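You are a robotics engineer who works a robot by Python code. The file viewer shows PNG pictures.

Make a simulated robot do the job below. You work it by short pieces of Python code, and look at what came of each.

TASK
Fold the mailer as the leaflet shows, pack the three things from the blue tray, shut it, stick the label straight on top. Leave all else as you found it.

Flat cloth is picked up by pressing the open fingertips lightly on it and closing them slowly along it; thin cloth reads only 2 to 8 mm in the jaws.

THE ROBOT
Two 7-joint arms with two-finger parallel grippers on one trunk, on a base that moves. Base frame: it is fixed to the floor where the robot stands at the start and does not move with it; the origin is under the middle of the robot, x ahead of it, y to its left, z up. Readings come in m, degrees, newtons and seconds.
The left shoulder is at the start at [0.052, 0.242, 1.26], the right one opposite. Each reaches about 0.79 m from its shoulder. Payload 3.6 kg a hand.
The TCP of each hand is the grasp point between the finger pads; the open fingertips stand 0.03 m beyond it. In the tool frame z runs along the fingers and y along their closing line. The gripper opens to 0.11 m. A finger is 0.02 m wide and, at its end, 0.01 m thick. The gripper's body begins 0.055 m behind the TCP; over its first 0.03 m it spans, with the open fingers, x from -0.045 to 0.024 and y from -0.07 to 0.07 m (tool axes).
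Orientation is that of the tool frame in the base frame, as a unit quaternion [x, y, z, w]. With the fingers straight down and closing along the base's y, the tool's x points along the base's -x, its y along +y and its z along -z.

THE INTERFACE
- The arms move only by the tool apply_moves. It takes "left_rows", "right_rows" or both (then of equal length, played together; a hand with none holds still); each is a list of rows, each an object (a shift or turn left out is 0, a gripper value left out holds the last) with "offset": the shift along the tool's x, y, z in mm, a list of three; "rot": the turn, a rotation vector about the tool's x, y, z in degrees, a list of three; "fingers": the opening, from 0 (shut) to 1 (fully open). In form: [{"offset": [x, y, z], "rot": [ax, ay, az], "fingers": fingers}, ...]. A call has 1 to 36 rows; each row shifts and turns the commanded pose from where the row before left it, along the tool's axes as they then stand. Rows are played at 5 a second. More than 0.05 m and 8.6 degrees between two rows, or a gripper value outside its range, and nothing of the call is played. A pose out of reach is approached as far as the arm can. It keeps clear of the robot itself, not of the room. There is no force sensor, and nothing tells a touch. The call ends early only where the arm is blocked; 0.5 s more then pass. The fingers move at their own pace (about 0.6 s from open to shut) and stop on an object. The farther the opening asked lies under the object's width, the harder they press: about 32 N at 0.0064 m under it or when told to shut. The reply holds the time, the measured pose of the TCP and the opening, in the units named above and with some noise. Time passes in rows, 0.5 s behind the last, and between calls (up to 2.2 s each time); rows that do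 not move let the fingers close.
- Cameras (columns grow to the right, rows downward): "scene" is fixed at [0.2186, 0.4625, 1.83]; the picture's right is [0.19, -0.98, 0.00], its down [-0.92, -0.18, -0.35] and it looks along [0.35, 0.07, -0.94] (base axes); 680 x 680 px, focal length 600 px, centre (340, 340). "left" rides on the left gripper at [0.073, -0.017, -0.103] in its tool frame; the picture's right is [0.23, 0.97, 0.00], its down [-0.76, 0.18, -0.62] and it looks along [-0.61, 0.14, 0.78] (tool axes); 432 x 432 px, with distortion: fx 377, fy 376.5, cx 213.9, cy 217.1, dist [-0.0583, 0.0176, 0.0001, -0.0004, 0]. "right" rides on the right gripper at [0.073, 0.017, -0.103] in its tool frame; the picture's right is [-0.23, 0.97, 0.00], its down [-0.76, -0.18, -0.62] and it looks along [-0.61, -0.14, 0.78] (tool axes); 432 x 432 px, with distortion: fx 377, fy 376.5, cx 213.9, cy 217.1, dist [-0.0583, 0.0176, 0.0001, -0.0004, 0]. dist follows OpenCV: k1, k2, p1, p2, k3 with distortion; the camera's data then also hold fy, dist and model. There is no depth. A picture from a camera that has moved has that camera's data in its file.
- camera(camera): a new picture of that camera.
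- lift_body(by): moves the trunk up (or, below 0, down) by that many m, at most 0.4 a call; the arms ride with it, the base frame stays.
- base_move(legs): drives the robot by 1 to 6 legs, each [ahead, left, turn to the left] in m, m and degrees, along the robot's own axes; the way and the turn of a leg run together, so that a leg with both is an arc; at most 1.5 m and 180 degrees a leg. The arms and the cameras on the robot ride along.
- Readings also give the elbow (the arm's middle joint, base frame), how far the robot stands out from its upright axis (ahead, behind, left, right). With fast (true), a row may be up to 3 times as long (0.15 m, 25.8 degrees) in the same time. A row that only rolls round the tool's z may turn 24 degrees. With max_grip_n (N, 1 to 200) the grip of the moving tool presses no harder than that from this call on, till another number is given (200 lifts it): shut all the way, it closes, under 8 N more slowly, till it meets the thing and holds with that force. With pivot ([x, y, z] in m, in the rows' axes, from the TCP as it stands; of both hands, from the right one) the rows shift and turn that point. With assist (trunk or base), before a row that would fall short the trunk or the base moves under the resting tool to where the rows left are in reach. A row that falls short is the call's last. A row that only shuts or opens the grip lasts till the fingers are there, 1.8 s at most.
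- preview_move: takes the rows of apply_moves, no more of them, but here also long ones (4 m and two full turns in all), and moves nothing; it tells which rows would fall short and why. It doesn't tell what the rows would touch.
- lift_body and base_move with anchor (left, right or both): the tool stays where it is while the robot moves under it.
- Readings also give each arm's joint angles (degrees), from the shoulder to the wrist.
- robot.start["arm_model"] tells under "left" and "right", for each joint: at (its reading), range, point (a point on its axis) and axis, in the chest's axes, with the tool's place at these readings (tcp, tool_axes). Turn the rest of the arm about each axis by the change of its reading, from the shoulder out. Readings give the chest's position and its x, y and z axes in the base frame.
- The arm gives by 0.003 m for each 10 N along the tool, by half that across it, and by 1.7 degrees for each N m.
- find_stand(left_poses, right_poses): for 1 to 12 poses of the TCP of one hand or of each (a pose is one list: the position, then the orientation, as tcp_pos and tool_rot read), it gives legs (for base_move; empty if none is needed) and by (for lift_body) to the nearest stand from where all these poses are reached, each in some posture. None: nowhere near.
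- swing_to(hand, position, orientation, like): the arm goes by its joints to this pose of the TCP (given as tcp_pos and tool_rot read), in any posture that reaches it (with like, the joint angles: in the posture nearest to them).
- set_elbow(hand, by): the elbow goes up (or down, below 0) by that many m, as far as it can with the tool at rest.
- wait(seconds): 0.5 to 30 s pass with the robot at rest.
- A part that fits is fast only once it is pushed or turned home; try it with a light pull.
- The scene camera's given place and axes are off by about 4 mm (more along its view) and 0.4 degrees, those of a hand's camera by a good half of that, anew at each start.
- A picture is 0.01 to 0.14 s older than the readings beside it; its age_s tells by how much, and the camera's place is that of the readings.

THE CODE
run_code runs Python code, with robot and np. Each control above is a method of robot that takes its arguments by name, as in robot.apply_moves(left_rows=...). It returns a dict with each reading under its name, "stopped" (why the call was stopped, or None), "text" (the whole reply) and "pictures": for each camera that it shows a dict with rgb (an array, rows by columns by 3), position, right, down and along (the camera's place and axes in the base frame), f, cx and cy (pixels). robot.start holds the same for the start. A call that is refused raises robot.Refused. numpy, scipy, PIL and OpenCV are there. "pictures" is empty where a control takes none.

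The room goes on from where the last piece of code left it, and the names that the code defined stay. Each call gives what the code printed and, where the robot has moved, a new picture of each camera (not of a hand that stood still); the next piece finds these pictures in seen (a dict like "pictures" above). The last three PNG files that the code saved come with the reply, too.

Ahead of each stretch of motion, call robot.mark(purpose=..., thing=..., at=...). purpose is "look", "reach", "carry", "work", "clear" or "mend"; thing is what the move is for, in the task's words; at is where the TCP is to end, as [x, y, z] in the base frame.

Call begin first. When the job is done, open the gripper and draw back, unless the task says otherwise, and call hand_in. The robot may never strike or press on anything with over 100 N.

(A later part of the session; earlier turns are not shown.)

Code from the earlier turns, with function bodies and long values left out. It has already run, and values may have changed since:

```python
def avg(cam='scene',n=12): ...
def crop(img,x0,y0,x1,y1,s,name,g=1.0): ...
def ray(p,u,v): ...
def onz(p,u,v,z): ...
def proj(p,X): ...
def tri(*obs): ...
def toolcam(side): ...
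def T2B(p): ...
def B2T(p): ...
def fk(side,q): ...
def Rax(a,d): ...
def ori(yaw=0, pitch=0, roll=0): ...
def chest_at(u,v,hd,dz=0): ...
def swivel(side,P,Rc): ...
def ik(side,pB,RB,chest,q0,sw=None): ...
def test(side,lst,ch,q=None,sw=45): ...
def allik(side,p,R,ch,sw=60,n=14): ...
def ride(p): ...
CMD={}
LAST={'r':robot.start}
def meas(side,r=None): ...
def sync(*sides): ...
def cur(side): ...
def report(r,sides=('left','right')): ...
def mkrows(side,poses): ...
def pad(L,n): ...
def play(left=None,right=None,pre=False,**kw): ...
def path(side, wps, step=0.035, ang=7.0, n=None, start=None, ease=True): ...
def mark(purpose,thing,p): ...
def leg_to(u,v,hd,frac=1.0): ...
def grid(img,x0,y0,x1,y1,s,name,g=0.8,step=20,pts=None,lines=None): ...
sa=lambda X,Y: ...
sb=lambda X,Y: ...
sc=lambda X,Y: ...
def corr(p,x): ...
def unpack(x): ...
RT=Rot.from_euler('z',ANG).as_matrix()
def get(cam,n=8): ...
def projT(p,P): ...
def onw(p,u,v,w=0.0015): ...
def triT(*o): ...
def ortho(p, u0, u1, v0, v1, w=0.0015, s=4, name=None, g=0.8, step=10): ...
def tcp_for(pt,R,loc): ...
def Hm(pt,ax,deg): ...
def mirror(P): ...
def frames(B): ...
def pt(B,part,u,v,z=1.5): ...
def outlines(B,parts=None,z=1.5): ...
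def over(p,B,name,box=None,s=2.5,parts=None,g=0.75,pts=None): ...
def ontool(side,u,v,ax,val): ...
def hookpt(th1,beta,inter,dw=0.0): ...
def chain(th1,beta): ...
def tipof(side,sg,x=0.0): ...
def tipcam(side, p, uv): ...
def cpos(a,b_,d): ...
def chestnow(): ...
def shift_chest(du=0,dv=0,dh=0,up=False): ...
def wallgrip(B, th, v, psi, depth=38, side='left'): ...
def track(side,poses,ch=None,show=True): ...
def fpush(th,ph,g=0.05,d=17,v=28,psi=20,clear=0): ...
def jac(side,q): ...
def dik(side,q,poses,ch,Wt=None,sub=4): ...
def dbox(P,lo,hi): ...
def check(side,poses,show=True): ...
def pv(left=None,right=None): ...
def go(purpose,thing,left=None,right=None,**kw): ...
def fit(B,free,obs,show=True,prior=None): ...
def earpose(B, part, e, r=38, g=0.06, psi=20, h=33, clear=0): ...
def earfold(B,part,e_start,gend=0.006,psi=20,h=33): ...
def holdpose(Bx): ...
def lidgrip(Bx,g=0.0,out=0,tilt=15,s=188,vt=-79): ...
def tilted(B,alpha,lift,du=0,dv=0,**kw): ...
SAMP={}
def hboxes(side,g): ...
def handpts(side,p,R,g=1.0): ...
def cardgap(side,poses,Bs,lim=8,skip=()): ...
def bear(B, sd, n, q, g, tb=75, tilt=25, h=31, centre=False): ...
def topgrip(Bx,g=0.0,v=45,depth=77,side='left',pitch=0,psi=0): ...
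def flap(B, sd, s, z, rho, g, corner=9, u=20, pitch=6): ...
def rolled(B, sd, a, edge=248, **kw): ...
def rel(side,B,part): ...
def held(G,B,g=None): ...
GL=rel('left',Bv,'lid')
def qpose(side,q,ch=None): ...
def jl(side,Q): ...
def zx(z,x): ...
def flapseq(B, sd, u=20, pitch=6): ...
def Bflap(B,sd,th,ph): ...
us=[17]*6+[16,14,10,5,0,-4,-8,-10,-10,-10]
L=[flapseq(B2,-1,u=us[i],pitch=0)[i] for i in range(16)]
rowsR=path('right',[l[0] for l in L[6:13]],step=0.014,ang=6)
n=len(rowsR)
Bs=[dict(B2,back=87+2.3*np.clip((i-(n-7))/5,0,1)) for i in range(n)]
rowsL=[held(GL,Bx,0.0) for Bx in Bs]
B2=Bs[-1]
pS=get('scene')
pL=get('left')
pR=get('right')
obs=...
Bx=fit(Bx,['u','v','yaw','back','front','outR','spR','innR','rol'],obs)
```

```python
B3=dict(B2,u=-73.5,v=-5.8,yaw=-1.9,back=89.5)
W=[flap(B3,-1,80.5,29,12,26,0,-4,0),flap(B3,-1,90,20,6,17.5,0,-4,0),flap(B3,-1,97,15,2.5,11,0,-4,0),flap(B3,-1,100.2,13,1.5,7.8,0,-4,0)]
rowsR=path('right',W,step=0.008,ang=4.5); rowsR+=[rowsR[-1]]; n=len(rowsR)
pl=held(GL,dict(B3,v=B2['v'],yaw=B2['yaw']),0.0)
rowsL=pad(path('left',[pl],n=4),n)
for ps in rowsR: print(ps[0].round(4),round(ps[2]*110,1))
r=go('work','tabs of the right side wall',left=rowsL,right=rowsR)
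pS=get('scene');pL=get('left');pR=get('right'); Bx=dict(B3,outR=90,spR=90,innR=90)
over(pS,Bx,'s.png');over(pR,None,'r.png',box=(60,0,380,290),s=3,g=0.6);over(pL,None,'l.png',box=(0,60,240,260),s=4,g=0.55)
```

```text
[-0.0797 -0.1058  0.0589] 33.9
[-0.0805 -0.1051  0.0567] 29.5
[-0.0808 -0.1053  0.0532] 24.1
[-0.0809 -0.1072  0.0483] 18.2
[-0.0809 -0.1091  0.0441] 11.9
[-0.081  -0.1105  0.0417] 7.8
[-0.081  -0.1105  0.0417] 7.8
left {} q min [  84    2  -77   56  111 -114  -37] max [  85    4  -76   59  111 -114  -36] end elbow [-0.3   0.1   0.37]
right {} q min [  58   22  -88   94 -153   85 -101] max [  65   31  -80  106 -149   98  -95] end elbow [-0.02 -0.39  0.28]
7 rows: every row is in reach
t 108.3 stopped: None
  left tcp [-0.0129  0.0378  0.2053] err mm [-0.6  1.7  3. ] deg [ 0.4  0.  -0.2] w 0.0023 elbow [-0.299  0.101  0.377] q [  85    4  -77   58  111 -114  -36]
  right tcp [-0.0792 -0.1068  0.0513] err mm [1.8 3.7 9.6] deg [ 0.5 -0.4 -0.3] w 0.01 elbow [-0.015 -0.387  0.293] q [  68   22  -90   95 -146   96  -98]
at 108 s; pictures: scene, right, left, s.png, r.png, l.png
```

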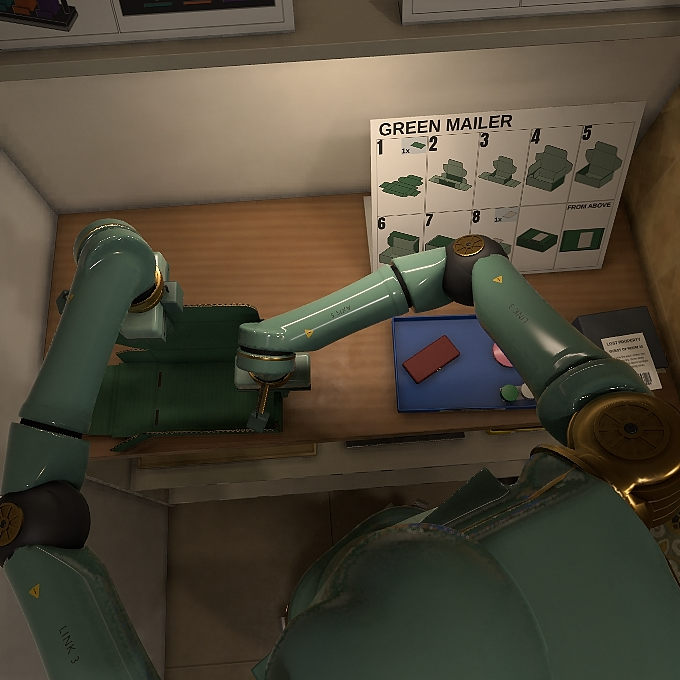

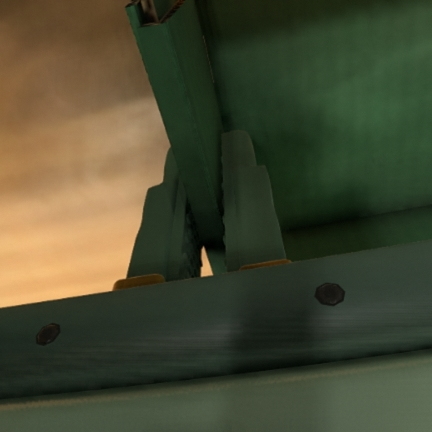

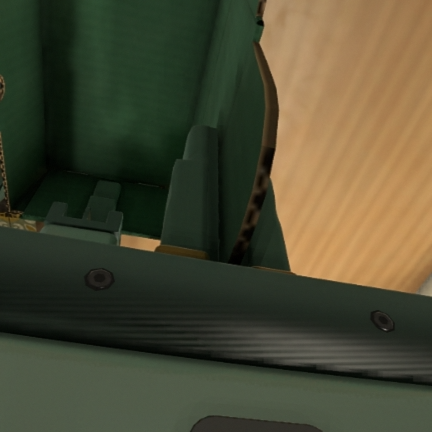

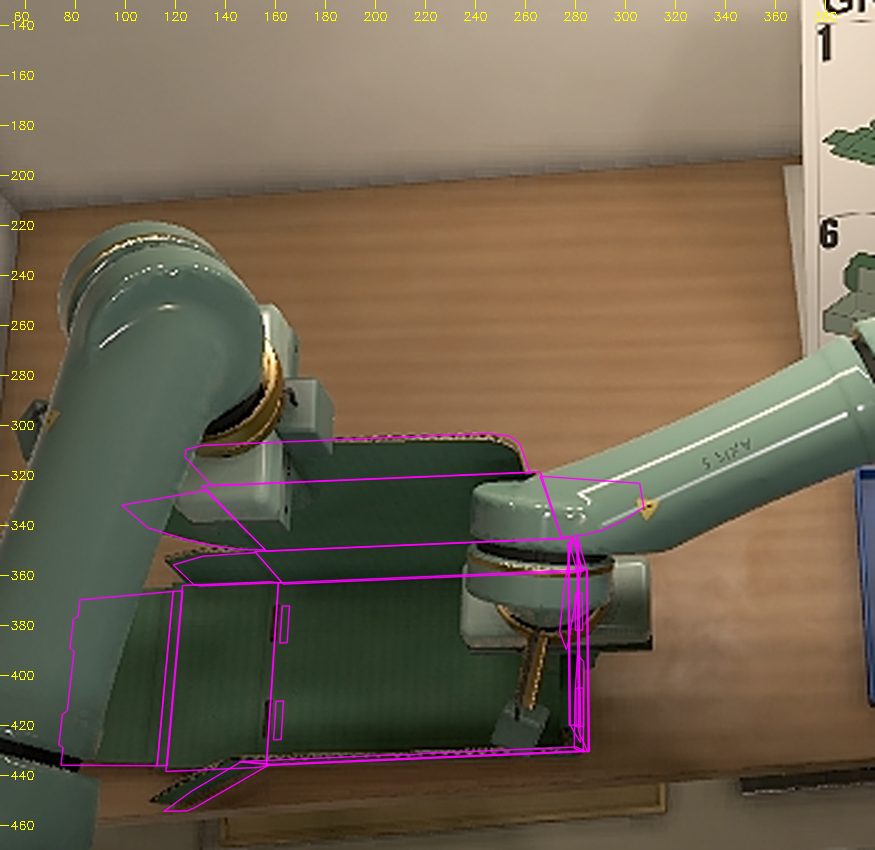

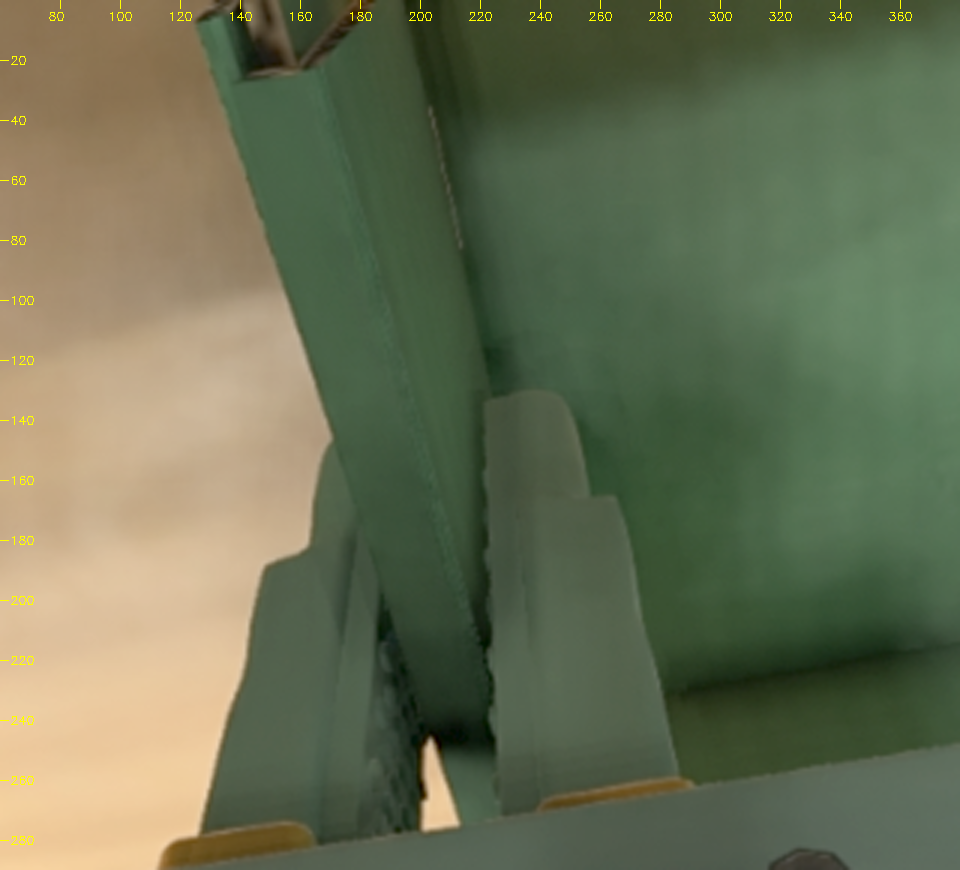

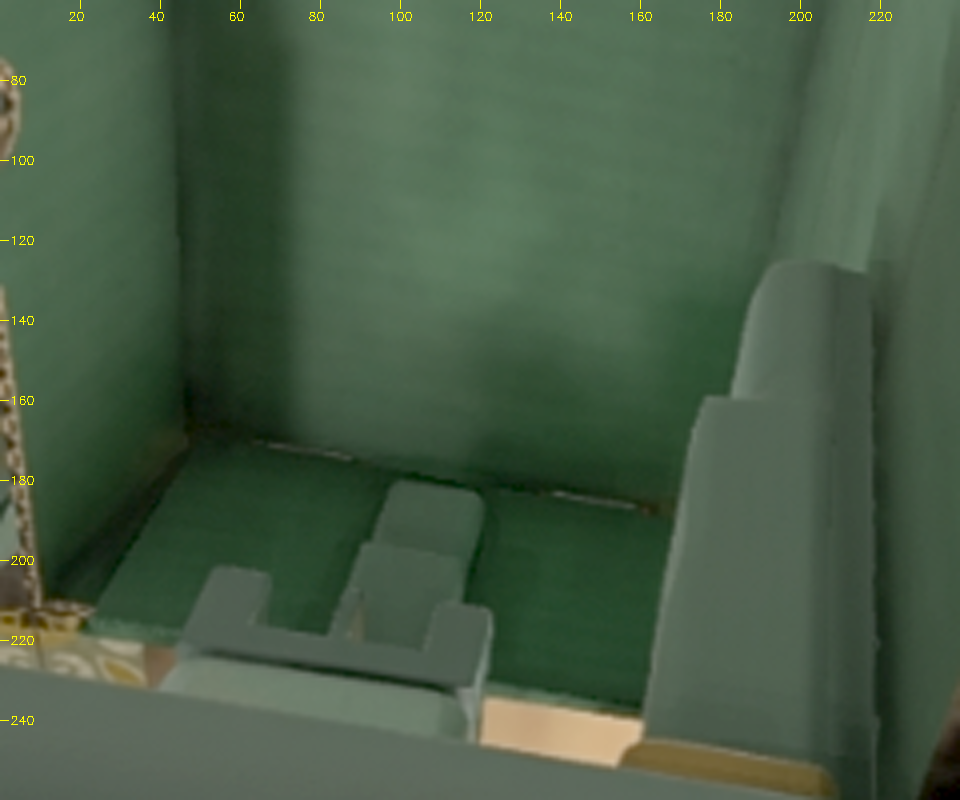

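```python
over(pS,None,'s.png',box=(100,320,310,460),s=5,g=0.55);over(pR,None,'r.png',box=(110,0,270,150),s=6,g=0.5);over(pL,None,'l.png',box=(30,150,180,210),s=7,g=0.5)
```

```text
at 108 s; pictures: s.png, r.png, l.png
```

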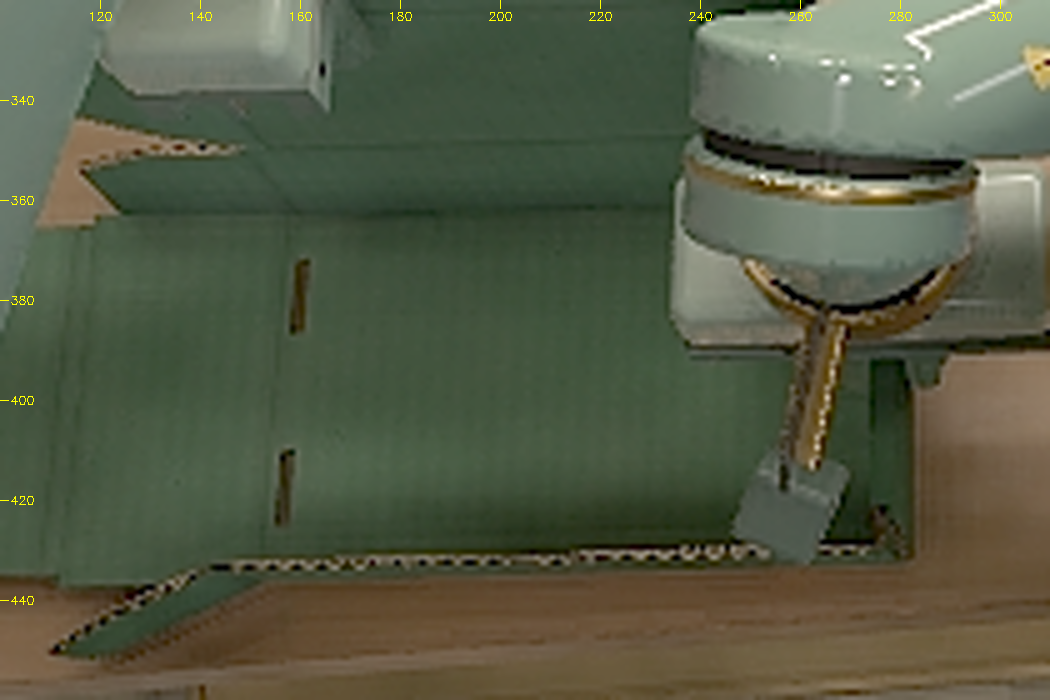

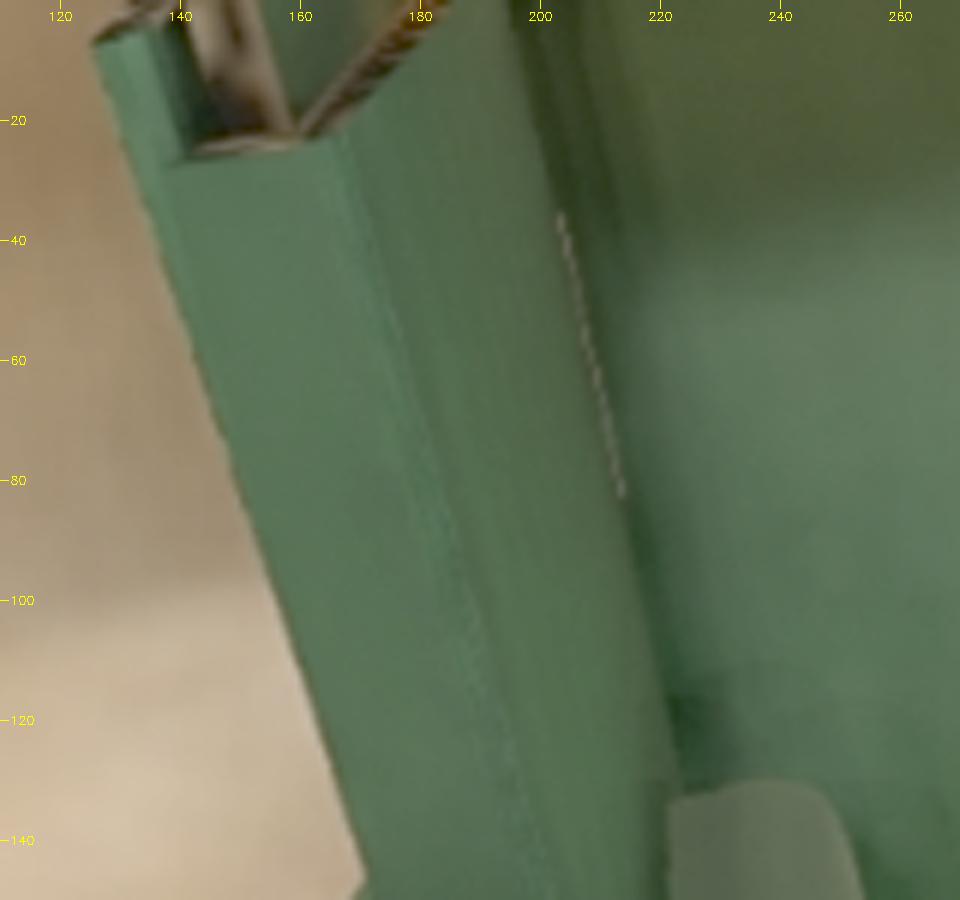

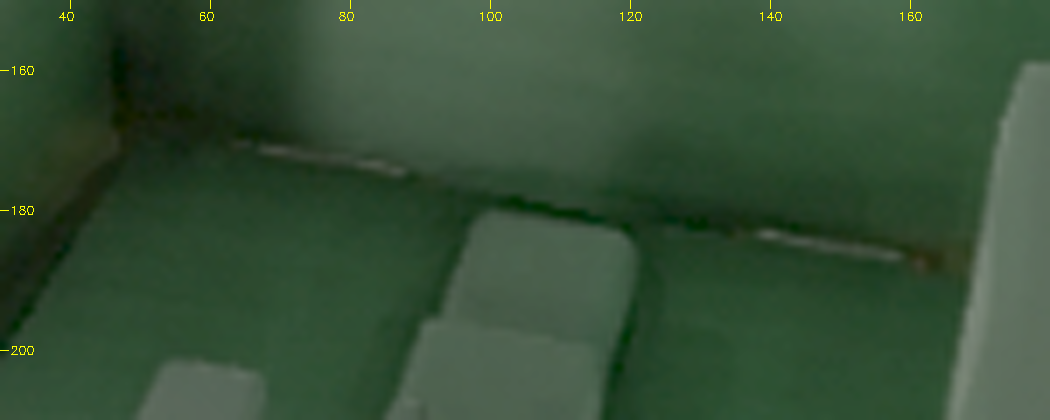

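```python
Bx=dict(B3,outR=90,spR=90,innR=90,earBR=90,earFR=90)
obs=[(pS,'base',(47,101.5),(160.5,372)),(pS,'base',(20.5,101.5),(159.2,386.7)),(pS,'base',(-20.5,101.5),(157.6,410)),(pS,'base',(-47,101.5),(156.2,425)),
(pL,'innR',(-44,-247,0),(67,171)),(pL,'innR',(-23,-247,0),(87.5,174.3)),(pL,'innR',(23,-247,0),(138,183.3)),(pL,'innR',(44,-247,0),(158.3,186.6)),(pL,'innR',(-61.2,-180.7,0),(22,218)),
(pL,'base',((-63,-100),(-63,100)),(43,70)),(pL,'base',((-63,-100),(-63,100)),(46,150)),
(pR,'innR',(-44,-247,0),(203,36)),(pR,'innR',(-23,-247,0),(213.5,83)),(pR,'innR',(-61.2,-180.7,0),(163,23)),(pR,'spR',(-61.2,-174,0),(139,27)),(pR,'outR',(-65.3,-174.5,0),(126,7)),
(pR,'base',((63,-100),(63,100)),(285,231)),(pR,'base',((63,-100),(63,100)),(378,215)),
(pS,'back',((130,-100),(130,100)),(170,349)),(pS,'back',((130,-100),(130,100)),(230,347.3)),
(pS,'front',((-129.7,-100,.75),(-129.7,100,.75)),(160,433.3)),(pS,'front',((-129.7,-100,.75),(-129.7,100,.75)),(250,430.1)),(pS,'earFL',(-112,164.5,.75),(111,450))]
B4=fit(Bx,['u','v','yaw','back','front','outR','spR','innR','earFL'],obs)
over(pR,B4,'r.png',box=(60,0,380,290),s=3,g=0.6);over(pS,B4,'s.png')
pm,Rm=meas('right'); F=frames(B4)['base']; print(F[:3,:3].T@(B2T(pm)*1000-F[:3,3]), pt(B4,'innR',0,-248,0.75)*1000, np.linalg.inv(F)@np.r_[pt(B4,'innR',0,-248,0.75)*1000,1])
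```

```text
{'u': -74.14, 'v': 0.79, 'yaw': -3.09, 'back': 88.78, 'front': 81.59, 'outR': 86.19, 'spR': 113.59, 'innR': 66.87, 'earFL': -24.46} res [ 0.5 -0.3  0.5 -0.3  0.  -0.3  0.1  0.1 -1.2 -1.   0.6 -0.3 -2.3 -0.6 -1.3 -0.   0.3 -5.8  0.7  1.7 -1.  -5.8  0.1  0.3  6.  -4.  -1.9  2.6 -0.1  2.8 -1.2
 -0.1 -0.2  0.2 -0.7  0.4 -1.7  0.4]
[   0.7788 -107.6611   52.4841] [ -79.6312 -100.93     -3.7489] [  -0.     -101.8681   -2.5489    1.    ]
at 108 s; pictures: r.png, s.png
```

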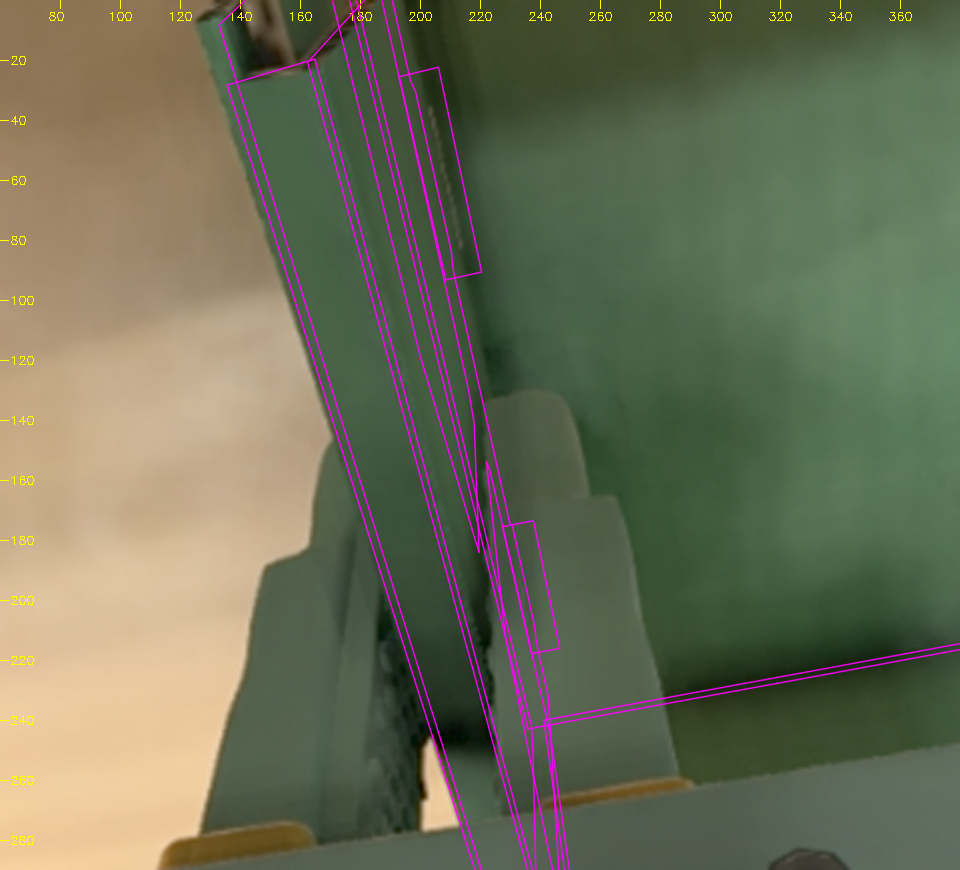

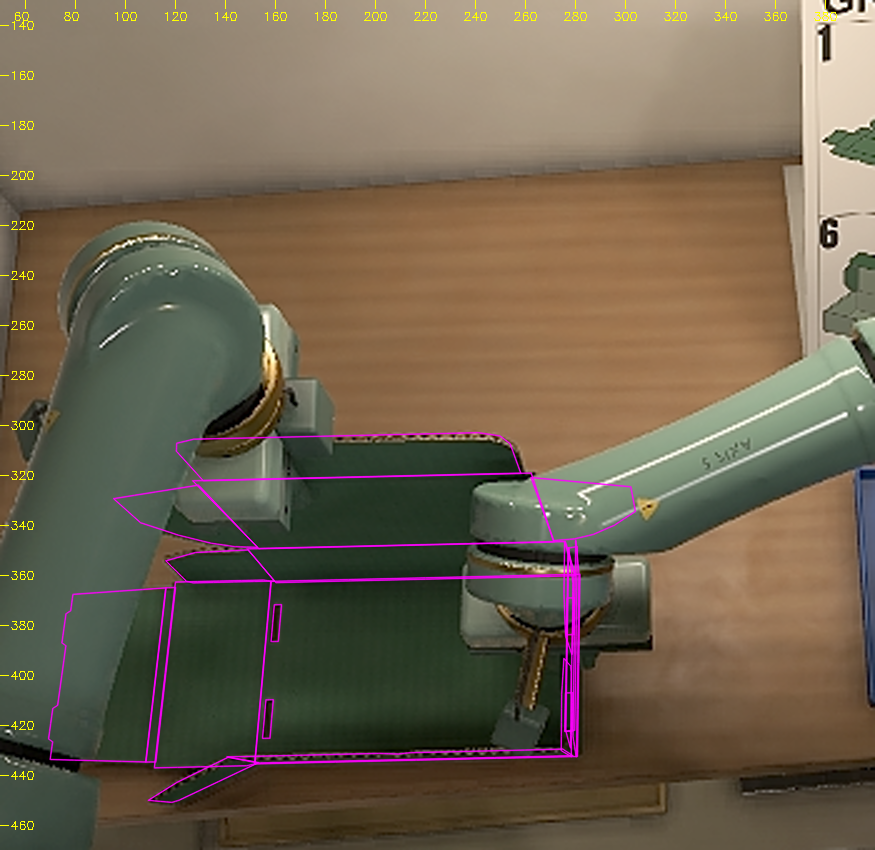

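```python
def bearseq(B,sd,g=0.05):
    tb=B['back']; W=[bear(B,sd,-8,62,g*0.6,tb=tb,tilt=20,h=32),bear(B,sd,-5,40,g*0.8,tb=tb,tilt=20,h=32)]; E=[0,0]
    for e in (20,45,70,90): W.append(bear(B,sd,39*np.sin(np.radians(e)),39*np.cos(np.radians(e)),g,tb=tb,tilt=20,h=32)); E.append(e)
    for e in (112,135): W.append(bear(B,sd,37*np.sin(np.radians(e))+9,37*np.cos(np.radians(e)),g,tb=tb,tilt=20,h=32)); E.append(e)
    for q,gg,e in ((-30,0.034,150),(-31,0.018,165),(-31,0.006,175)): W.append(bear(B,sd,1,q,gg,tb=tb,tilt=20,h=32,centre=True)); E.append(e)
    return W,E
qL=np.array(LAST['r']['left_joint angles']); ch=chestnow()
def leftplan(Bt,order='BF'):
    Wb,_=bearseq(Bt,1); Wf=earfold(Bt,'earFL',-35); L=[l[0] for l in flapseq(Bt,1,u=5,pitch=0)]
    out=bear(Bt,1,20,45,0.04,tb=89,tilt=20,h=32)
    return [Wb[0]]+Wb[1:]+[out]+Wf+[earpose(Bt,'earFL',40,r=70)]+[flap(Bt,1,268,45,40,0,u=5,pitch=0),flap(Bt,1,228,35,40,0,u=5,pitch=0)]+L
for yaw in (10,25,35,45):
  for uc,vc in ((-50,-150),(-20,-150)):
    Bt=dict(B4,u=uc,v=vc,yaw=yaw,outR=90,spR=90,innR=90); rows=path('left',leftplan(Bt),step=0.04,ang=8); print(yaw,uc,vc,len(rows),end=' '); check('left',rows)
```

```text
10 -50 -150 82 left {'table': (0.013, 34, 12), 'Lwall': (-0.026, 30, 10)} q min [ -910   -48 -4789     6 -4896 -2034 -2294] max [3319 1842  -39 3492 1720 3337 1672] end elbow [-0.3   0.09  0.34]
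10 -20 -150 82 left {'table': (0.013, 34, 12), 'Lwall': (-0.065, 20, 10)} q min [ -650 -1596   -76  -484 -2764  -846 -1355] max [1864   27 3352 3940  131 2147 2534] end elbow [-0.28 -0.17  0.34]
25 -50 -150 83 left {'table': (0.014, 33, 12), 'Lwall': (0.012, 69, 10)} q min [  22   -1  -99    0   46 -116 -264] max [ 83  46 -39 125 154  -5  94] end elbow [-0.35  0.07  0.24]
25 -20 -150 83 left {'table': (0.013, 34, 12), 'Lwall': (-0.04, 22, 10)} q min [  49 -598 -389 -500 -530 -573 -653] max [775  24 -41  81 244 -45 -38] end elbow [-0.34 -0.13  0.22]
35 -50 -150 82 left {'table': (0.016, 28, 20), 'Lwall': (0.01, 63, 5)} q min [  33    6 -129   50   64 -112 -258] max [ 83  54 -51 128 267  84 -37] end elbow [-0.32  0.11  0.34]
35 -20 -150 82 left {'table': (0.015, 31, 12), 'Lwall': (0.028, 20, 10)} q min [  -4  -46  -81   36    5 -165 -260] max [ 83  43  54 123 142  -9  54] end elbow [-0.35 -0.16  0.22]
45 -50 -150 78 left {'table': (0.018, 18, 20), 'Lwall': (0.02, 14, 5)} q min [ -33  -70 -129   64  -46 -151 -172] max [ 83  48  85 129 108  44  25] end elbow [-0.33 -0.25  0.33]
45 -20 -150 78 left {'table': (0.016, 25, 20), 'Lwall': (0.028, 14, 5)} q min [  23    4 -135   63   31 -112 -221] max [ 83  46 -38 124 232 111 -37] end elbow [-0.34  0.07  0.26]
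at 108 s; pictures: none, as the robot has not moved
```

```python
def keyik(side,ps,sws=(30,60),ch=None):
    ch=ch or chestnow()
    for sw in sws:
        o=[]
        for q0_ in ([40,20,-50,90,90,-60,-30],[40,20,-50,90,-90,60,30],[40,20,-50,90,90,-60,140],[40,20,-50,90,-90,60,-140],[40,20,-50,90,90,60,-30],[40,20,-50,90,-90,-60,30]):
            q,e,P,s=ik(side,T2B(ps[0]),RT@ps[1],ch,np.array(q0_,float),sw)
            if e<0.5 and abs(s-sw)<15 and not any(np.abs(q-x[0]).max()<15 for x in o): o.append((q,s,B2T(P[3])))
        print('    sw',sw,[(list(map(int,np.round(q))),round(float(E[1]),2)) for q,s,E in o])
print(qL,swivel('left',fk('left',qL)[2],ch[1]))
for yaw,uc,vc in ((35,-50,-150),(25,-60,-150)):
    Bt=dict(B4,u=uc,v=vc,yaw=yaw,outR=90,spR=90,innR=90); Wb,_=bearseq(Bt,1); Wf=earfold(Bt,'earFL',-35); L=[l[0] for l in flapseq(Bt,1,u=5,pitch=0)]
    for nm,ps in (('bear0',Wb[0]),('bear end',Wb[-1]),('earF0',Wf[0]),('earF end',Wf[-1]),('flap0',flap(Bt,1,268,45,40,0,u=5,pitch=0)),('flap90',L[5]),('flap end',L[-1])):
        print(yaw,nm,ps[0].round(3)); keyik('left',ps)
```

```text
[  84.6    3.7  -76.6   58.4  111.1 -114.4  -35.8] 73.92672928153719
35 bear0 [-0.082  0.065  0.041]
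    sw 30 [([39, 13, -27, 50, -109, 90, -122], 0.09), ([39, 13, -26, 50, 124, -91, 111], 0.09)]
    sw 60 [([48, 22, -57, 50, -75, 75, -122], 0.13), ([47, 22, -56, 50, 147, -75, 100], 0.13)]
35 bear end [-0.056 -0.03   0.042]
    sw 30 [([35, 10, -37, 61, -104, 74, -108], 0.06), ([35, 9, -36, 61, 117, -75, 114], 0.06)]
    sw 60 [([47, 19, -65, 61, -70, 57, -109], 0.11), ([46, 19, -64, 61, 140, -57, 102], 0.11)]
35 earF0 [-0.243 -0.114  0.051]
    sw 30 [([19, 22, -56, 125, 62, -111, 11], 0.06), ([12, 18, -50, 125, 164, 115, 110], 0.03)]
    sw 60 [([45, 31, -84, 125, 63, -92, 26], 0.15)]
35 earF end [-0.153 -0.129  0.06 ]
    sw 30 [([30, 10, -57, 109, 65, -110, 10], 0.04), ([23, 5, -50, 109, 164, 116, 107], 0.0)]
    sw 60 [([52, 18, -82, 109, 70, -90, 21], 0.12), ([52, 18, -82, 109, -164, 90, 148], 0.12)]
35 flap0 [-0.215  0.094  0.061]
    sw 30 [([19, 24, -12, 98, 102, -112, 58], 0.09)]
    sw 60 [([30, 43, -40, 98, 107, -83, 52], 0.17), ([37, 48, -51, 98, -112, 74, -172], 0.19)]
35 flap90 [-0.135 -0.02   0.111]
    sw 30 [([30, 18, -32, 102, 94, -102, 75], 0.08), ([30, 18, -32, 103, -150, 102, -168], 0.08)]
    sw 60 [([47, 34, -60, 102, 98, -73, 72], 0.17), ([48, 34, -60, 103, -123, 73, -149], 0.17)]
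35 flap end [-0.105 -0.063  0.055]
    sw 30 [([42, -1, -52, 82, 79, -134, 105], 0.02), ([44, 0, -54, 82, 162, 133, -172], 0.03)]
    sw 60 [([59, 7, -76, 82, 91, -113, 108], 0.09), ([59, 7, -77, 82, -163, 113, -146], 0.09)]
25 bear0 [-0.054  0.067  0.041]
    sw 30 []
    sw 60 []
25 bear end [-0.045 -0.031  0.042]
    sw 30 [([45, 4, -36, 42, 124, -89, 108], 0.06), ([45, 4, -37, 42, -108, 89, -124], 0.06)]
    sw 60 [([53, 10, -65, 42, 149, -76, 98], 0.09), ([53, 10, -65, 42, -74, 76, -124], 0.09)]
25 earF0 [-0.243 -0.081  0.051]
    sw 30 [([16, 23, -47, 124, 70, -112, -6], 0.06), ([8, 14, -36, 124, 164, 122, 84], 0.0)]
    sw 60 [([41, 36, -75, 124, 70, -89, 5], 0.16), ([41, 35, -75, 124, -163, 90, 132], 0.16)]
25 earF end [-0.158 -0.111  0.06 ]
    sw 30 [([30, 12, -53, 108, 71, -111, -3], 0.05)]
    sw 60 [([52, 21, -78, 108, 75, -89, 6], 0.13), ([51, 21, -78, 108, -157, 89, 134], 0.13)]
25 flap0 [-0.18   0.119  0.061]
    sw 30 [([31, 22, -17, 81, 108, -119, 49], 0.11)]
    sw 60 [([43, 38, -46, 81, 117, -92, 40], 0.17), ([45, 39, -51, 81, -113, 88, 167], 0.18)]
25 flap90 [-0.121 -0.008  0.111]
    sw 30 [([36, 16, -32, 92, 102, -109, 66], 0.09)]
    sw 60 [([52, 30, -60, 92, 109, -81, 59], 0.17), ([52, 30, -60, 92, -117, 81, -167], 0.17)]
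25 flap end [-0.099 -0.055  0.055]
    sw 30 [([43, -1, -51, 80, 78, -133, 93], 0.02)]
    sw 60 [([59, 7, -76, 80, 90, -112, 96], 0.09), ([60, 7, -76, 80, -163, 112, -158], 0.09)]
at 108 s; pictures: none, as the robot has not moved
```

```python
def showq(side,rows,q=None,every=1,ch=None):
    o=dik(side,LAST['r'][side+'_joint angles'] if q is None else q,rows,ch or chestnow())
    for i,(ps,(q,E,sw)) in enumerate(zip(rows,o)):
        if i%every==0 or i==len(rows)-1: print(i,ps[0].round(3),q.round(0),'sw',round(sw),'E',E.round(2))
    return o[-1][0]
def lerpB(A,B,k): return {key:A.get(key,0)+(B.get(key,0)-A.get(key,0))*k for key in set(A)|set(B)}
sm=lambda x:(lambda k:k*k*(3-2*k))(float(np.clip(x,0,1)))
Bs0=dict(B4,v=-2.5,yaw=-2.5,outR=90,spR=90,innR=90,back=88,lid=0)
pm,Rm=meas('right'); F=frames(Bs0)['base']; GRt=(F[:3,:3].T@(B2T(pm)*1000-F[:3,3]),F[:3,:3].T@(RT.T@CMD['right'][1]),'base'); print(GRt)
Bt=dict(Bs0,u=-48,v=-155,yaw=38)
Wb,Eb=bearseq(Bt,1); Wb[0]=bear(Bt,1,-16,50,0.034,tb=88,tilt=24,h=36)
Bs=[];N=19
for i in range(N):
    kv=sm((i-0.5)/8); ky=sm((i-6.5)/9); lift=3*sm(i/2)*(1-sm((i-13)/3))
    Bs.append(dict(Bs0,v=Bs0['v']+(Bt['v']-Bs0['v'])*kv,u=Bs0['u']-6*kv+(Bt['u']-Bs0['u']+6)*ky,yaw=Bs0['yaw']+(Bt['yaw']-Bs0['yaw'])*ky,w=-1.2+lift))
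rowsR=[held(GRt,Bx,0.0065/0.11) for Bx in Bs]
pl,Rl=cur('left')
m1=(pl+[-0.002,0.02,0.002],Rl,0.34)
m2=bear(Bt,1,-45,75,0.034,tb=88,tilt=55,h=95)
rowsL=path('left',[m1],n=6)+path('left',[m2,Wb[0]],start=m1,n=N-6)
print(len(rowsL)); qe=showq('left',rowsL); Bs=pad(Bs,len(rowsL)); rowsR=pad(rowsR,len(rowsL))
cardgap('left',rowsL,Bs,lim=10); pv(rowsL,rowsR)
rest=path('left',Wb[1:],start=Wb[0],step=0.02); qe=showq('left',rest,qe,3)
Wf=earfold(Bt,'earFL',-35); out=bear(Bt,1,25,35,0.04,tb=88,tilt=24,h=34); up=earpose(Bt,'earFL',0,r=70,psi=35,h=100)
rest2=path('left',[out,up]+Wf,start=Wb[-1]); qe=showq('left',rest2,qe,3)
L=[l[0] for l in flapseq(Bt,1,u=0,pitch=0)]
rest3=path('left',[earpose(Bt,'earFL',135,h=85),flap(Bt,1,240,110,25,0,u=-20,pitch=0),flap(Bt,1,268,45,40,0,u=0,pitch=0),flap(Bt,1,228,35,40,0,u=0,pitch=0)]+L,start=Wf[-1]); qe=showq('left',rest3,qe,3)
check('left',rowsL+rest+rest2+rest3)
```

```text
(array([  -0.4733, -104.3765,   52.4841]), array([[-0.9999, -0.0105, -0.0003],
       [-0.0105,  0.9996,  0.0262],
       [ 0.    ,  0.0262, -0.9997]]), 'base')
28
0 [-0.012  0.038  0.202] [  84.    4.  -76.   59.  111. -114.  -36.] sw 74 E [-0.3   0.1   0.38]
1 [-0.013  0.042  0.203] [  84.    4.  -76.   58.  111. -114.  -36.] sw 74 E [-0.3   0.1   0.38]
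2 [-0.013  0.046  0.203] [  84.    5.  -76.   58.  111. -114.  -37.] sw 74 E [-0.3   0.1   0.38]
3 [-0.014  0.051  0.204] [  84.    5.  -76.   58.  111. -114.  -38.] sw 73 E [-0.3   0.11  0.38]
4 [-0.014  0.054  0.204] [  84.    5.  -76.   58.  111. -114.  -38.] sw 73 E [-0.3   0.11  0.38]
5 [-0.014  0.056  0.204] [  84.    5.  -76.   58.  111. -114.  -38.] sw 73 E [-0.31  0.11  0.38]
6 [-0.015  0.058  0.204] [  84.    6.  -75.   59.  110. -113.  -41.] sw 73 E [-0.31  0.11  0.37]
7 [-0.016  0.062  0.204] [  83.    8.  -74.   63.  107. -112.  -48.] sw 72 E [-0.32  0.12  0.37]
8 [-0.018  0.066  0.202] [  81.   10.  -73.   66.  104. -110.  -56.] sw 71 E [-0.32  0.13  0.36]
9 [-0.02  0.07  0.2 ] [  80.   13.  -71.   70.  102. -108.  -65.] sw 69 E [-0.33  0.14  0.35]
10 [-0.022  0.073  0.198] [  78.   15.  -70.   73.   99. -105.  -74.] sw 68 E [-0.34  0.14  0.35]
11 [-0.024  0.076  0.194] [  76.   16.  -68.   75.   97. -103.  -83.] sw 66 E [-0.35  0.15  0.34]
12 [-0.027  0.078  0.191] [  74.   18.  -67.   77.   95. -100.  -93.] sw 65 E [-0.36  0.16  0.33]
13 [-0.029  0.08   0.186] [  72.   20.  -65.   79.   94.  -97. -103.] sw 64 E [-0.37  0.16  0.32]
14 [-0.032  0.082  0.181] [  70.   21.  -64.   80.   93.  -95. -113.] sw 63 E [-0.38  0.16  0.31]
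15 [-0.035  0.083  0.175] [  68.   22.  -62.   81.   93.  -92. -124.] sw 62 E [-0.39  0.16  0.31]
16 [-0.038  0.084  0.169] [  66.   23.  -61.   81.   94.  -90. -135.] sw 61 E [-0.4   0.17  0.3 ]
17 [-0.041  0.085  0.162] [  65.   24.  -59.   81.   95.  -89. -146.] sw 60 E [-0.4   0.17  0.29]
18 [-0.044  0.085  0.155] [  63.   24.  -58.   80.   96.  -87. -157.] sw 59 E [-0.41  0.17  0.28]
19 [-0.047  0.086  0.147] [  62.   24.  -57.   79.   98.  -87. -168.] sw 58 E [-0.41  0.16  0.28]
20 [-0.051  0.086  0.139] [  60.   24.  -55.   77.  100.  -87. -180.] sw 57 E [-0.41  0.16  0.27]
21 [-0.054  0.086  0.131] [  59.   24.  -54.   75.  103.  -88. -190.] sw 56 E [-0.41  0.16  0.27]
22 [-0.057  0.086  0.122] [  58.   23.  -53.   72.  105.  -89. -201.] sw 54 E [-0.41  0.16  0.26]
23 [-0.061  0.085  0.112] [  56.   23.  -50.   70.  107.  -88. -211.] sw 53 E [-0.42  0.15  0.25]
24 [-0.065  0.079  0.095] [  50.   23.  -46.   69.  110.  -83. -220.] sw 49 E [-0.43  0.14  0.23]
25 [-0.069  0.069  0.074] [  45.   21.  -41.   66.  115.  -80. -230.] sw 45 E [-0.44  0.13  0.21]
26 [-0.073  0.059  0.055] [  41.   19.  -37.   61.  119.  -79. -240.] sw 41 E [-0.45  0.11  0.2 ]
27 [-0.075  0.055  0.046] [  39.   17.  -36.   58.  122.  -79. -244.] sw 39 E [-0.45  0.1   0.19]
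   left ('f+', 'lid') [(0, 0.0), (1, 0.0), (2, 0.0), (3, 0.9)]
   left ('F+', 'lid') [(0, 9.6), (1, 8.5), (2, 7.4), (3, 8.0)]
   left ('f+', 'tuck') [(0, 0.0), (1, 0.0), (2, 0.0), (3, 0.4)]
   left ('F+', 'tuck') [(0, 0.0), (1, 0.0), (2, 0.0), (3, 0.0)]
   left ('body', 'tuck') [(0, 8.8), (1, 7.7), (2, 6.6), (3, 7.1)]
   left ('box', 'tuck') [(0, 8.8), (1, 7.7), (2, 6.6), (3, 7.1), (4, 7.5)]
   left ('f+', 'wingL') [(3, 1.4), (4, 4.9), (5, 8.0)]
left {'table': (0.028, 27, 20), 'Lwall': (0.046, 25, 10)} q min [  39    4  -76   58   93 -114 -244] max [ 84  24 -36  81 122 -79 -36] end elbow [-0.45  0.1   0.19]
right {} q min [  65   22  -97   94 -150   84 -149] max [  74   50  -90  121 -133   97  -95] end elbow [ 0.01 -0.51  0.34]
28 rows: left hand would fall short: row 21, 22, 23, 24, 25, 26, 27, 28 (row 21: joint 7 at its end (1 is at the shoulder); short by 0.004 m and 4.0 degrees; another posture of the arm reaches the last pose; with assist the robot looks for a place from which the rows are in reach)
0 [-0.075  0.047  0.042] [  38.   16.  -34.   57.  123.  -79. -247.] sw 37 E [-0.45  0.1   0.19]
3 [-0.087 -0.004  0.042] [  31.   16.  -36.   69.  119.  -72. -244.] sw 36 E [-0.47  0.08  0.17]
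6 [-0.06  -0.035  0.042] [  33.   11.  -38.   66.  115.  -69. -244.] sw 32 E [-0.45  0.06  0.17]
0 [-0.068 -0.021  0.043] [  33.   13.  -37.   67.  116.  -70. -243.] sw 34 E [-0.45  0.07  0.17]
3 [-0.111  0.019  0.049] [  29.   23.  -37.   78.  116.  -69. -231.] sw 42 E [-0.5   0.1   0.17]
6 [-0.143  0.017  0.058] [  23.   31.  -38.   91.  110.  -58. -208.] sw 48 E [-0.55  0.11  0.17]
9 [-0.172  0.011  0.068] [  18.   38.  -40.  104.   99.  -48. -180.] sw 53 E [-0.59  0.12  0.18]
12 [-0.198  0.003  0.08 ] [  14.   42.  -39.  114.   83.  -45. -146.] sw 56 E [-0.62  0.13  0.19]
15 [-0.22  -0.008  0.091] [   9.   42.  -35.  123.   70.  -53. -111.] sw 53 E [-0.64  0.12  0.19]
18 [-0.238 -0.021  0.101] [  6.  40. -33. 131.  65. -65. -80.] sw 48 E [-0.65  0.1   0.18]
21 [-0.251 -0.038  0.11 ] [  5.  37. -33. 136.  65. -79. -51.] sw 42 E [-0.64  0.09  0.17]
24 [-0.26  -0.058  0.115] [  7.  33. -34. 138.  69. -93. -24.] sw 37 E [-0.62  0.08  0.16]
27 [-0.262 -0.081  0.116] [  11.   29.  -38.  138.   73. -105.    3.] sw 32 E [-0.59  0.07  0.15]
30 [-0.234 -0.107  0.054] [  14.   17.  -49.  125.   61. -116.    9.] sw 22 E [-0.55  0.03  0.13]
33 [-0.161 -0.129  0.06 ] [  23.    6.  -51.  111.   61. -116.    9.] sw 20 E [-0.47  0.    0.14]
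34 [-0.152 -0.139  0.06 ] [  23.    4.  -52.  109.   59. -116.    9.] sw 19 E [-0.46 -0.    0.14]
0 [-0.157 -0.137  0.076] [  24.    4.  -51.  112.   63. -120.   13.] sw 19 E [-0.46 -0.    0.14]
3 [-0.181 -0.116  0.117] [  23.    5.  -45.  121.   77. -138.   33.] sw 17 E [-0.47  0.    0.14]
6 [-0.196 -0.085  0.125] [  23.    8.  -39.  123.   87. -144.   55.] sw 18 E [-0.48  0.02  0.14]
9 [-0.207 -0.047  0.129] [  24.   13.  -34.  124.   95. -143.   73.] sw 22 E [-0.49  0.05  0.14]
12 [-0.216 -0.006  0.132] [  24.   19.  -28.  122.  101. -140.   87.] sw 27 E [-0.51  0.07  0.15]
15 [-0.224  0.037  0.132] [  24.   24.  -22.  119.  105. -135.   99.] sw 30 E [-0.53  0.1   0.16]
18 [-0.22   0.066  0.055] [  12.   12.   -3.  104.   96. -124.   63.] sw 14 E [-0.54  0.02  0.13]
21 [-0.172  0.004  0.106] [  18.    7.  -12.  109.   94. -125.   77.] sw 10 E [-0.5   0.01  0.13]
24 [-0.114 -0.07   0.09 ] [  19.   -5.  -19.  101.   77. -117.   73.] sw 0 E [-0.46 -0.04  0.13]
27 [-0.109 -0.076  0.061] [  24.   -8.  -27.   94.   65. -126.   83.] sw 2 E [-0.43 -0.05  0.14]
30 [-0.11  -0.075  0.055] [  28.  -14.  -32.   86.   60. -143.   96.] sw 1 E [-0.39 -0.06  0.16]
31 [-0.111 -0.074  0.055] [  28.  -15.  -33.   84.   59. -146.   98.] sw 1 E [-0.39 -0.07  0.16]
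left {'table': (0.018, 29, 20), 'Lwall': (0.046, 25, 10)} q min [   5  -15  -76   57   57 -146 -247] max [ 84  43  -3 138 123 -45  99] end elbow [-0.39 -0.07  0.16]
at 108 s; pictures: scene
```

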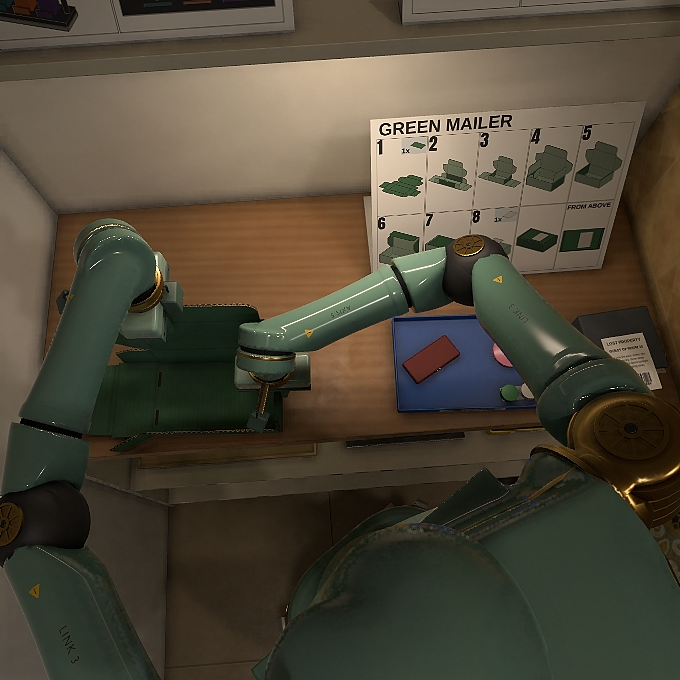

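```python
def mind(side,ps,B,parts,boxes=None):
    F=frames(B); g=ps[2] if len(ps)>2 else 0; m=9
    for k in parts:
        Q=((SAMP[k]@F[k].T)[:,:3]/1000-ps[0])@ps[1]
        for hb,(lo,hi) in hboxes(side,g).items():
            if boxes is None or hb in boxes: m=min(m,dbox(Q,lo,hi).min())
    return m*1000
def earpush(B,part,e,rho,pitch,r=42,h=26,clear=0.8,side='left'):
    sd=1 if part[-1]=='L' else -1; Bx=dict(B,**{part:e}); F=frames(Bx); su=1 if part[3]=='B' else -1
    P=(F[part]@[su*(64.2+h),sd*(104.5+r),0.75,1])[:3]/1000; nrm=-F[part][:3,2]; R=F['base'][:3,:3]@ori(0,pitch,-sd*rho)
    for d in np.arange(45,0,-0.5):
        ps=(tcp_for(P+nrm*d/1000,R,[0,0,0.03]),R,0.0)
        if mind(side,ps,Bx,[part],('f+','f-','F+','F-'))<clear+0.75: break
    return ps
Bt=dict(Bs0,u=-48,v=-155,yaw=35,back=86)
SB=[(0,48,0,46,8),(20,47,4,46,0),(45,43,13,45,0),(70,37,21,44,0),(95,31,27,42,0),(120,27,31,42,0),(148,25,34,42,0),(173,25,36,42,0)]
Wb=[earpush(Bt,'earBL',e,rho,pi,r,clear=c) for e,rho,pi,r,c in SB]
cardgap('left',Wb,[dict(Bt,earBL=s[0]) for s in SB],lim=10)
SF=[(-26,25,3,40,8),(0,25,2,40,0),(30,25,1,40,0),(60,25,0,40,0),(90,25,0,40,0),(120,25,0,40,0),(148,25,0,40,0),(173,25,0,40,0)]
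Wf=[earpush(dict(Bt,earBL=88),'earFL',e,rho,pi,r,clear=c,h=28) for e,rho,pi,r,c in SF]
cardgap('left',Wf,[dict(Bt,earBL=88,earFL=s[0]) for s in SF],lim=10)
Fi=np.linalg.inv(frames(Bt)['base'])
for ps in Wb+Wf: print((Fi@np.r_[(ps[0]+0.03*ps[1][:,2])*1000,1])[:3].round(0))
```

```text
left ('f+', 'earBL') [(0, 9.1), (1, 3.5), (2, 5.4), (3, 7.6), (4, 7.8), (5, 5.2), (6, 2.4), (7, 0.4)]
   left ('f-', 'earBL') [(0, 8.4), (1, 0.7), (2, 0.6), (3, 0.3), (4, 0.6), (5, 0.5), (6, 0.7), (7, 1.6)]
   left ('F-', 'earBL') [(0, 8.5), (1, 4.9), (2, 5.9), (3, 7.9), (4, 9.4)]
   left ('f+', 'back') [(7, 4.0)]
   left ('f-', 'back') [(7, 6.4)]
   left ('F+', 'earFL') [(0, 8.4), (1, 1.3), (2, 8.3), (7, 5.6)]
   left ('f+', 'earFL') [(1, 1.6), (2, 5.5), (3, 8.1), (4, 8.5), (5, 7.3), (6, 4.4), (7, 1.0)]
   left ('f-', 'earFL') [(1, 1.3), (2, 1.2), (3, 0.7), (4, 0.4), (5, 0.4), (6, 0.3), (7, 0.5)]
   left ('F-', 'earFL') [(1, 0.4), (2, 0.6), (3, 4.4), (4, 5.0), (5, 6.3), (6, 6.1), (7, 4.8)]
   left ('f+', 'front') [(7, 5.0)]
   left ('F+', 'front') [(7, 8.0)]
   left ('f-', 'front') [(7, 5.4)]
   left ('F-', 'front') [(7, 8.9)]
[ 86. 150.  25.]
[ 62. 152.  27.]
[ 43. 145.  28.]
[ 28. 129.  29.]
[ 24. 109.  30.]
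[25. 91. 30.]
[37. 73. 29.]
[52. 64. 28.]
[-114.  127.   22.]
[-82. 144.  26.]
[-61. 146.  30.]
[-40. 136.  33.]
[-29. 113.  34.]
[-28.  95.  34.]
[-37.  77.  33.]
[-53.  66.  31.]
at 108 s; pictures: none, as the robot has not moved
```

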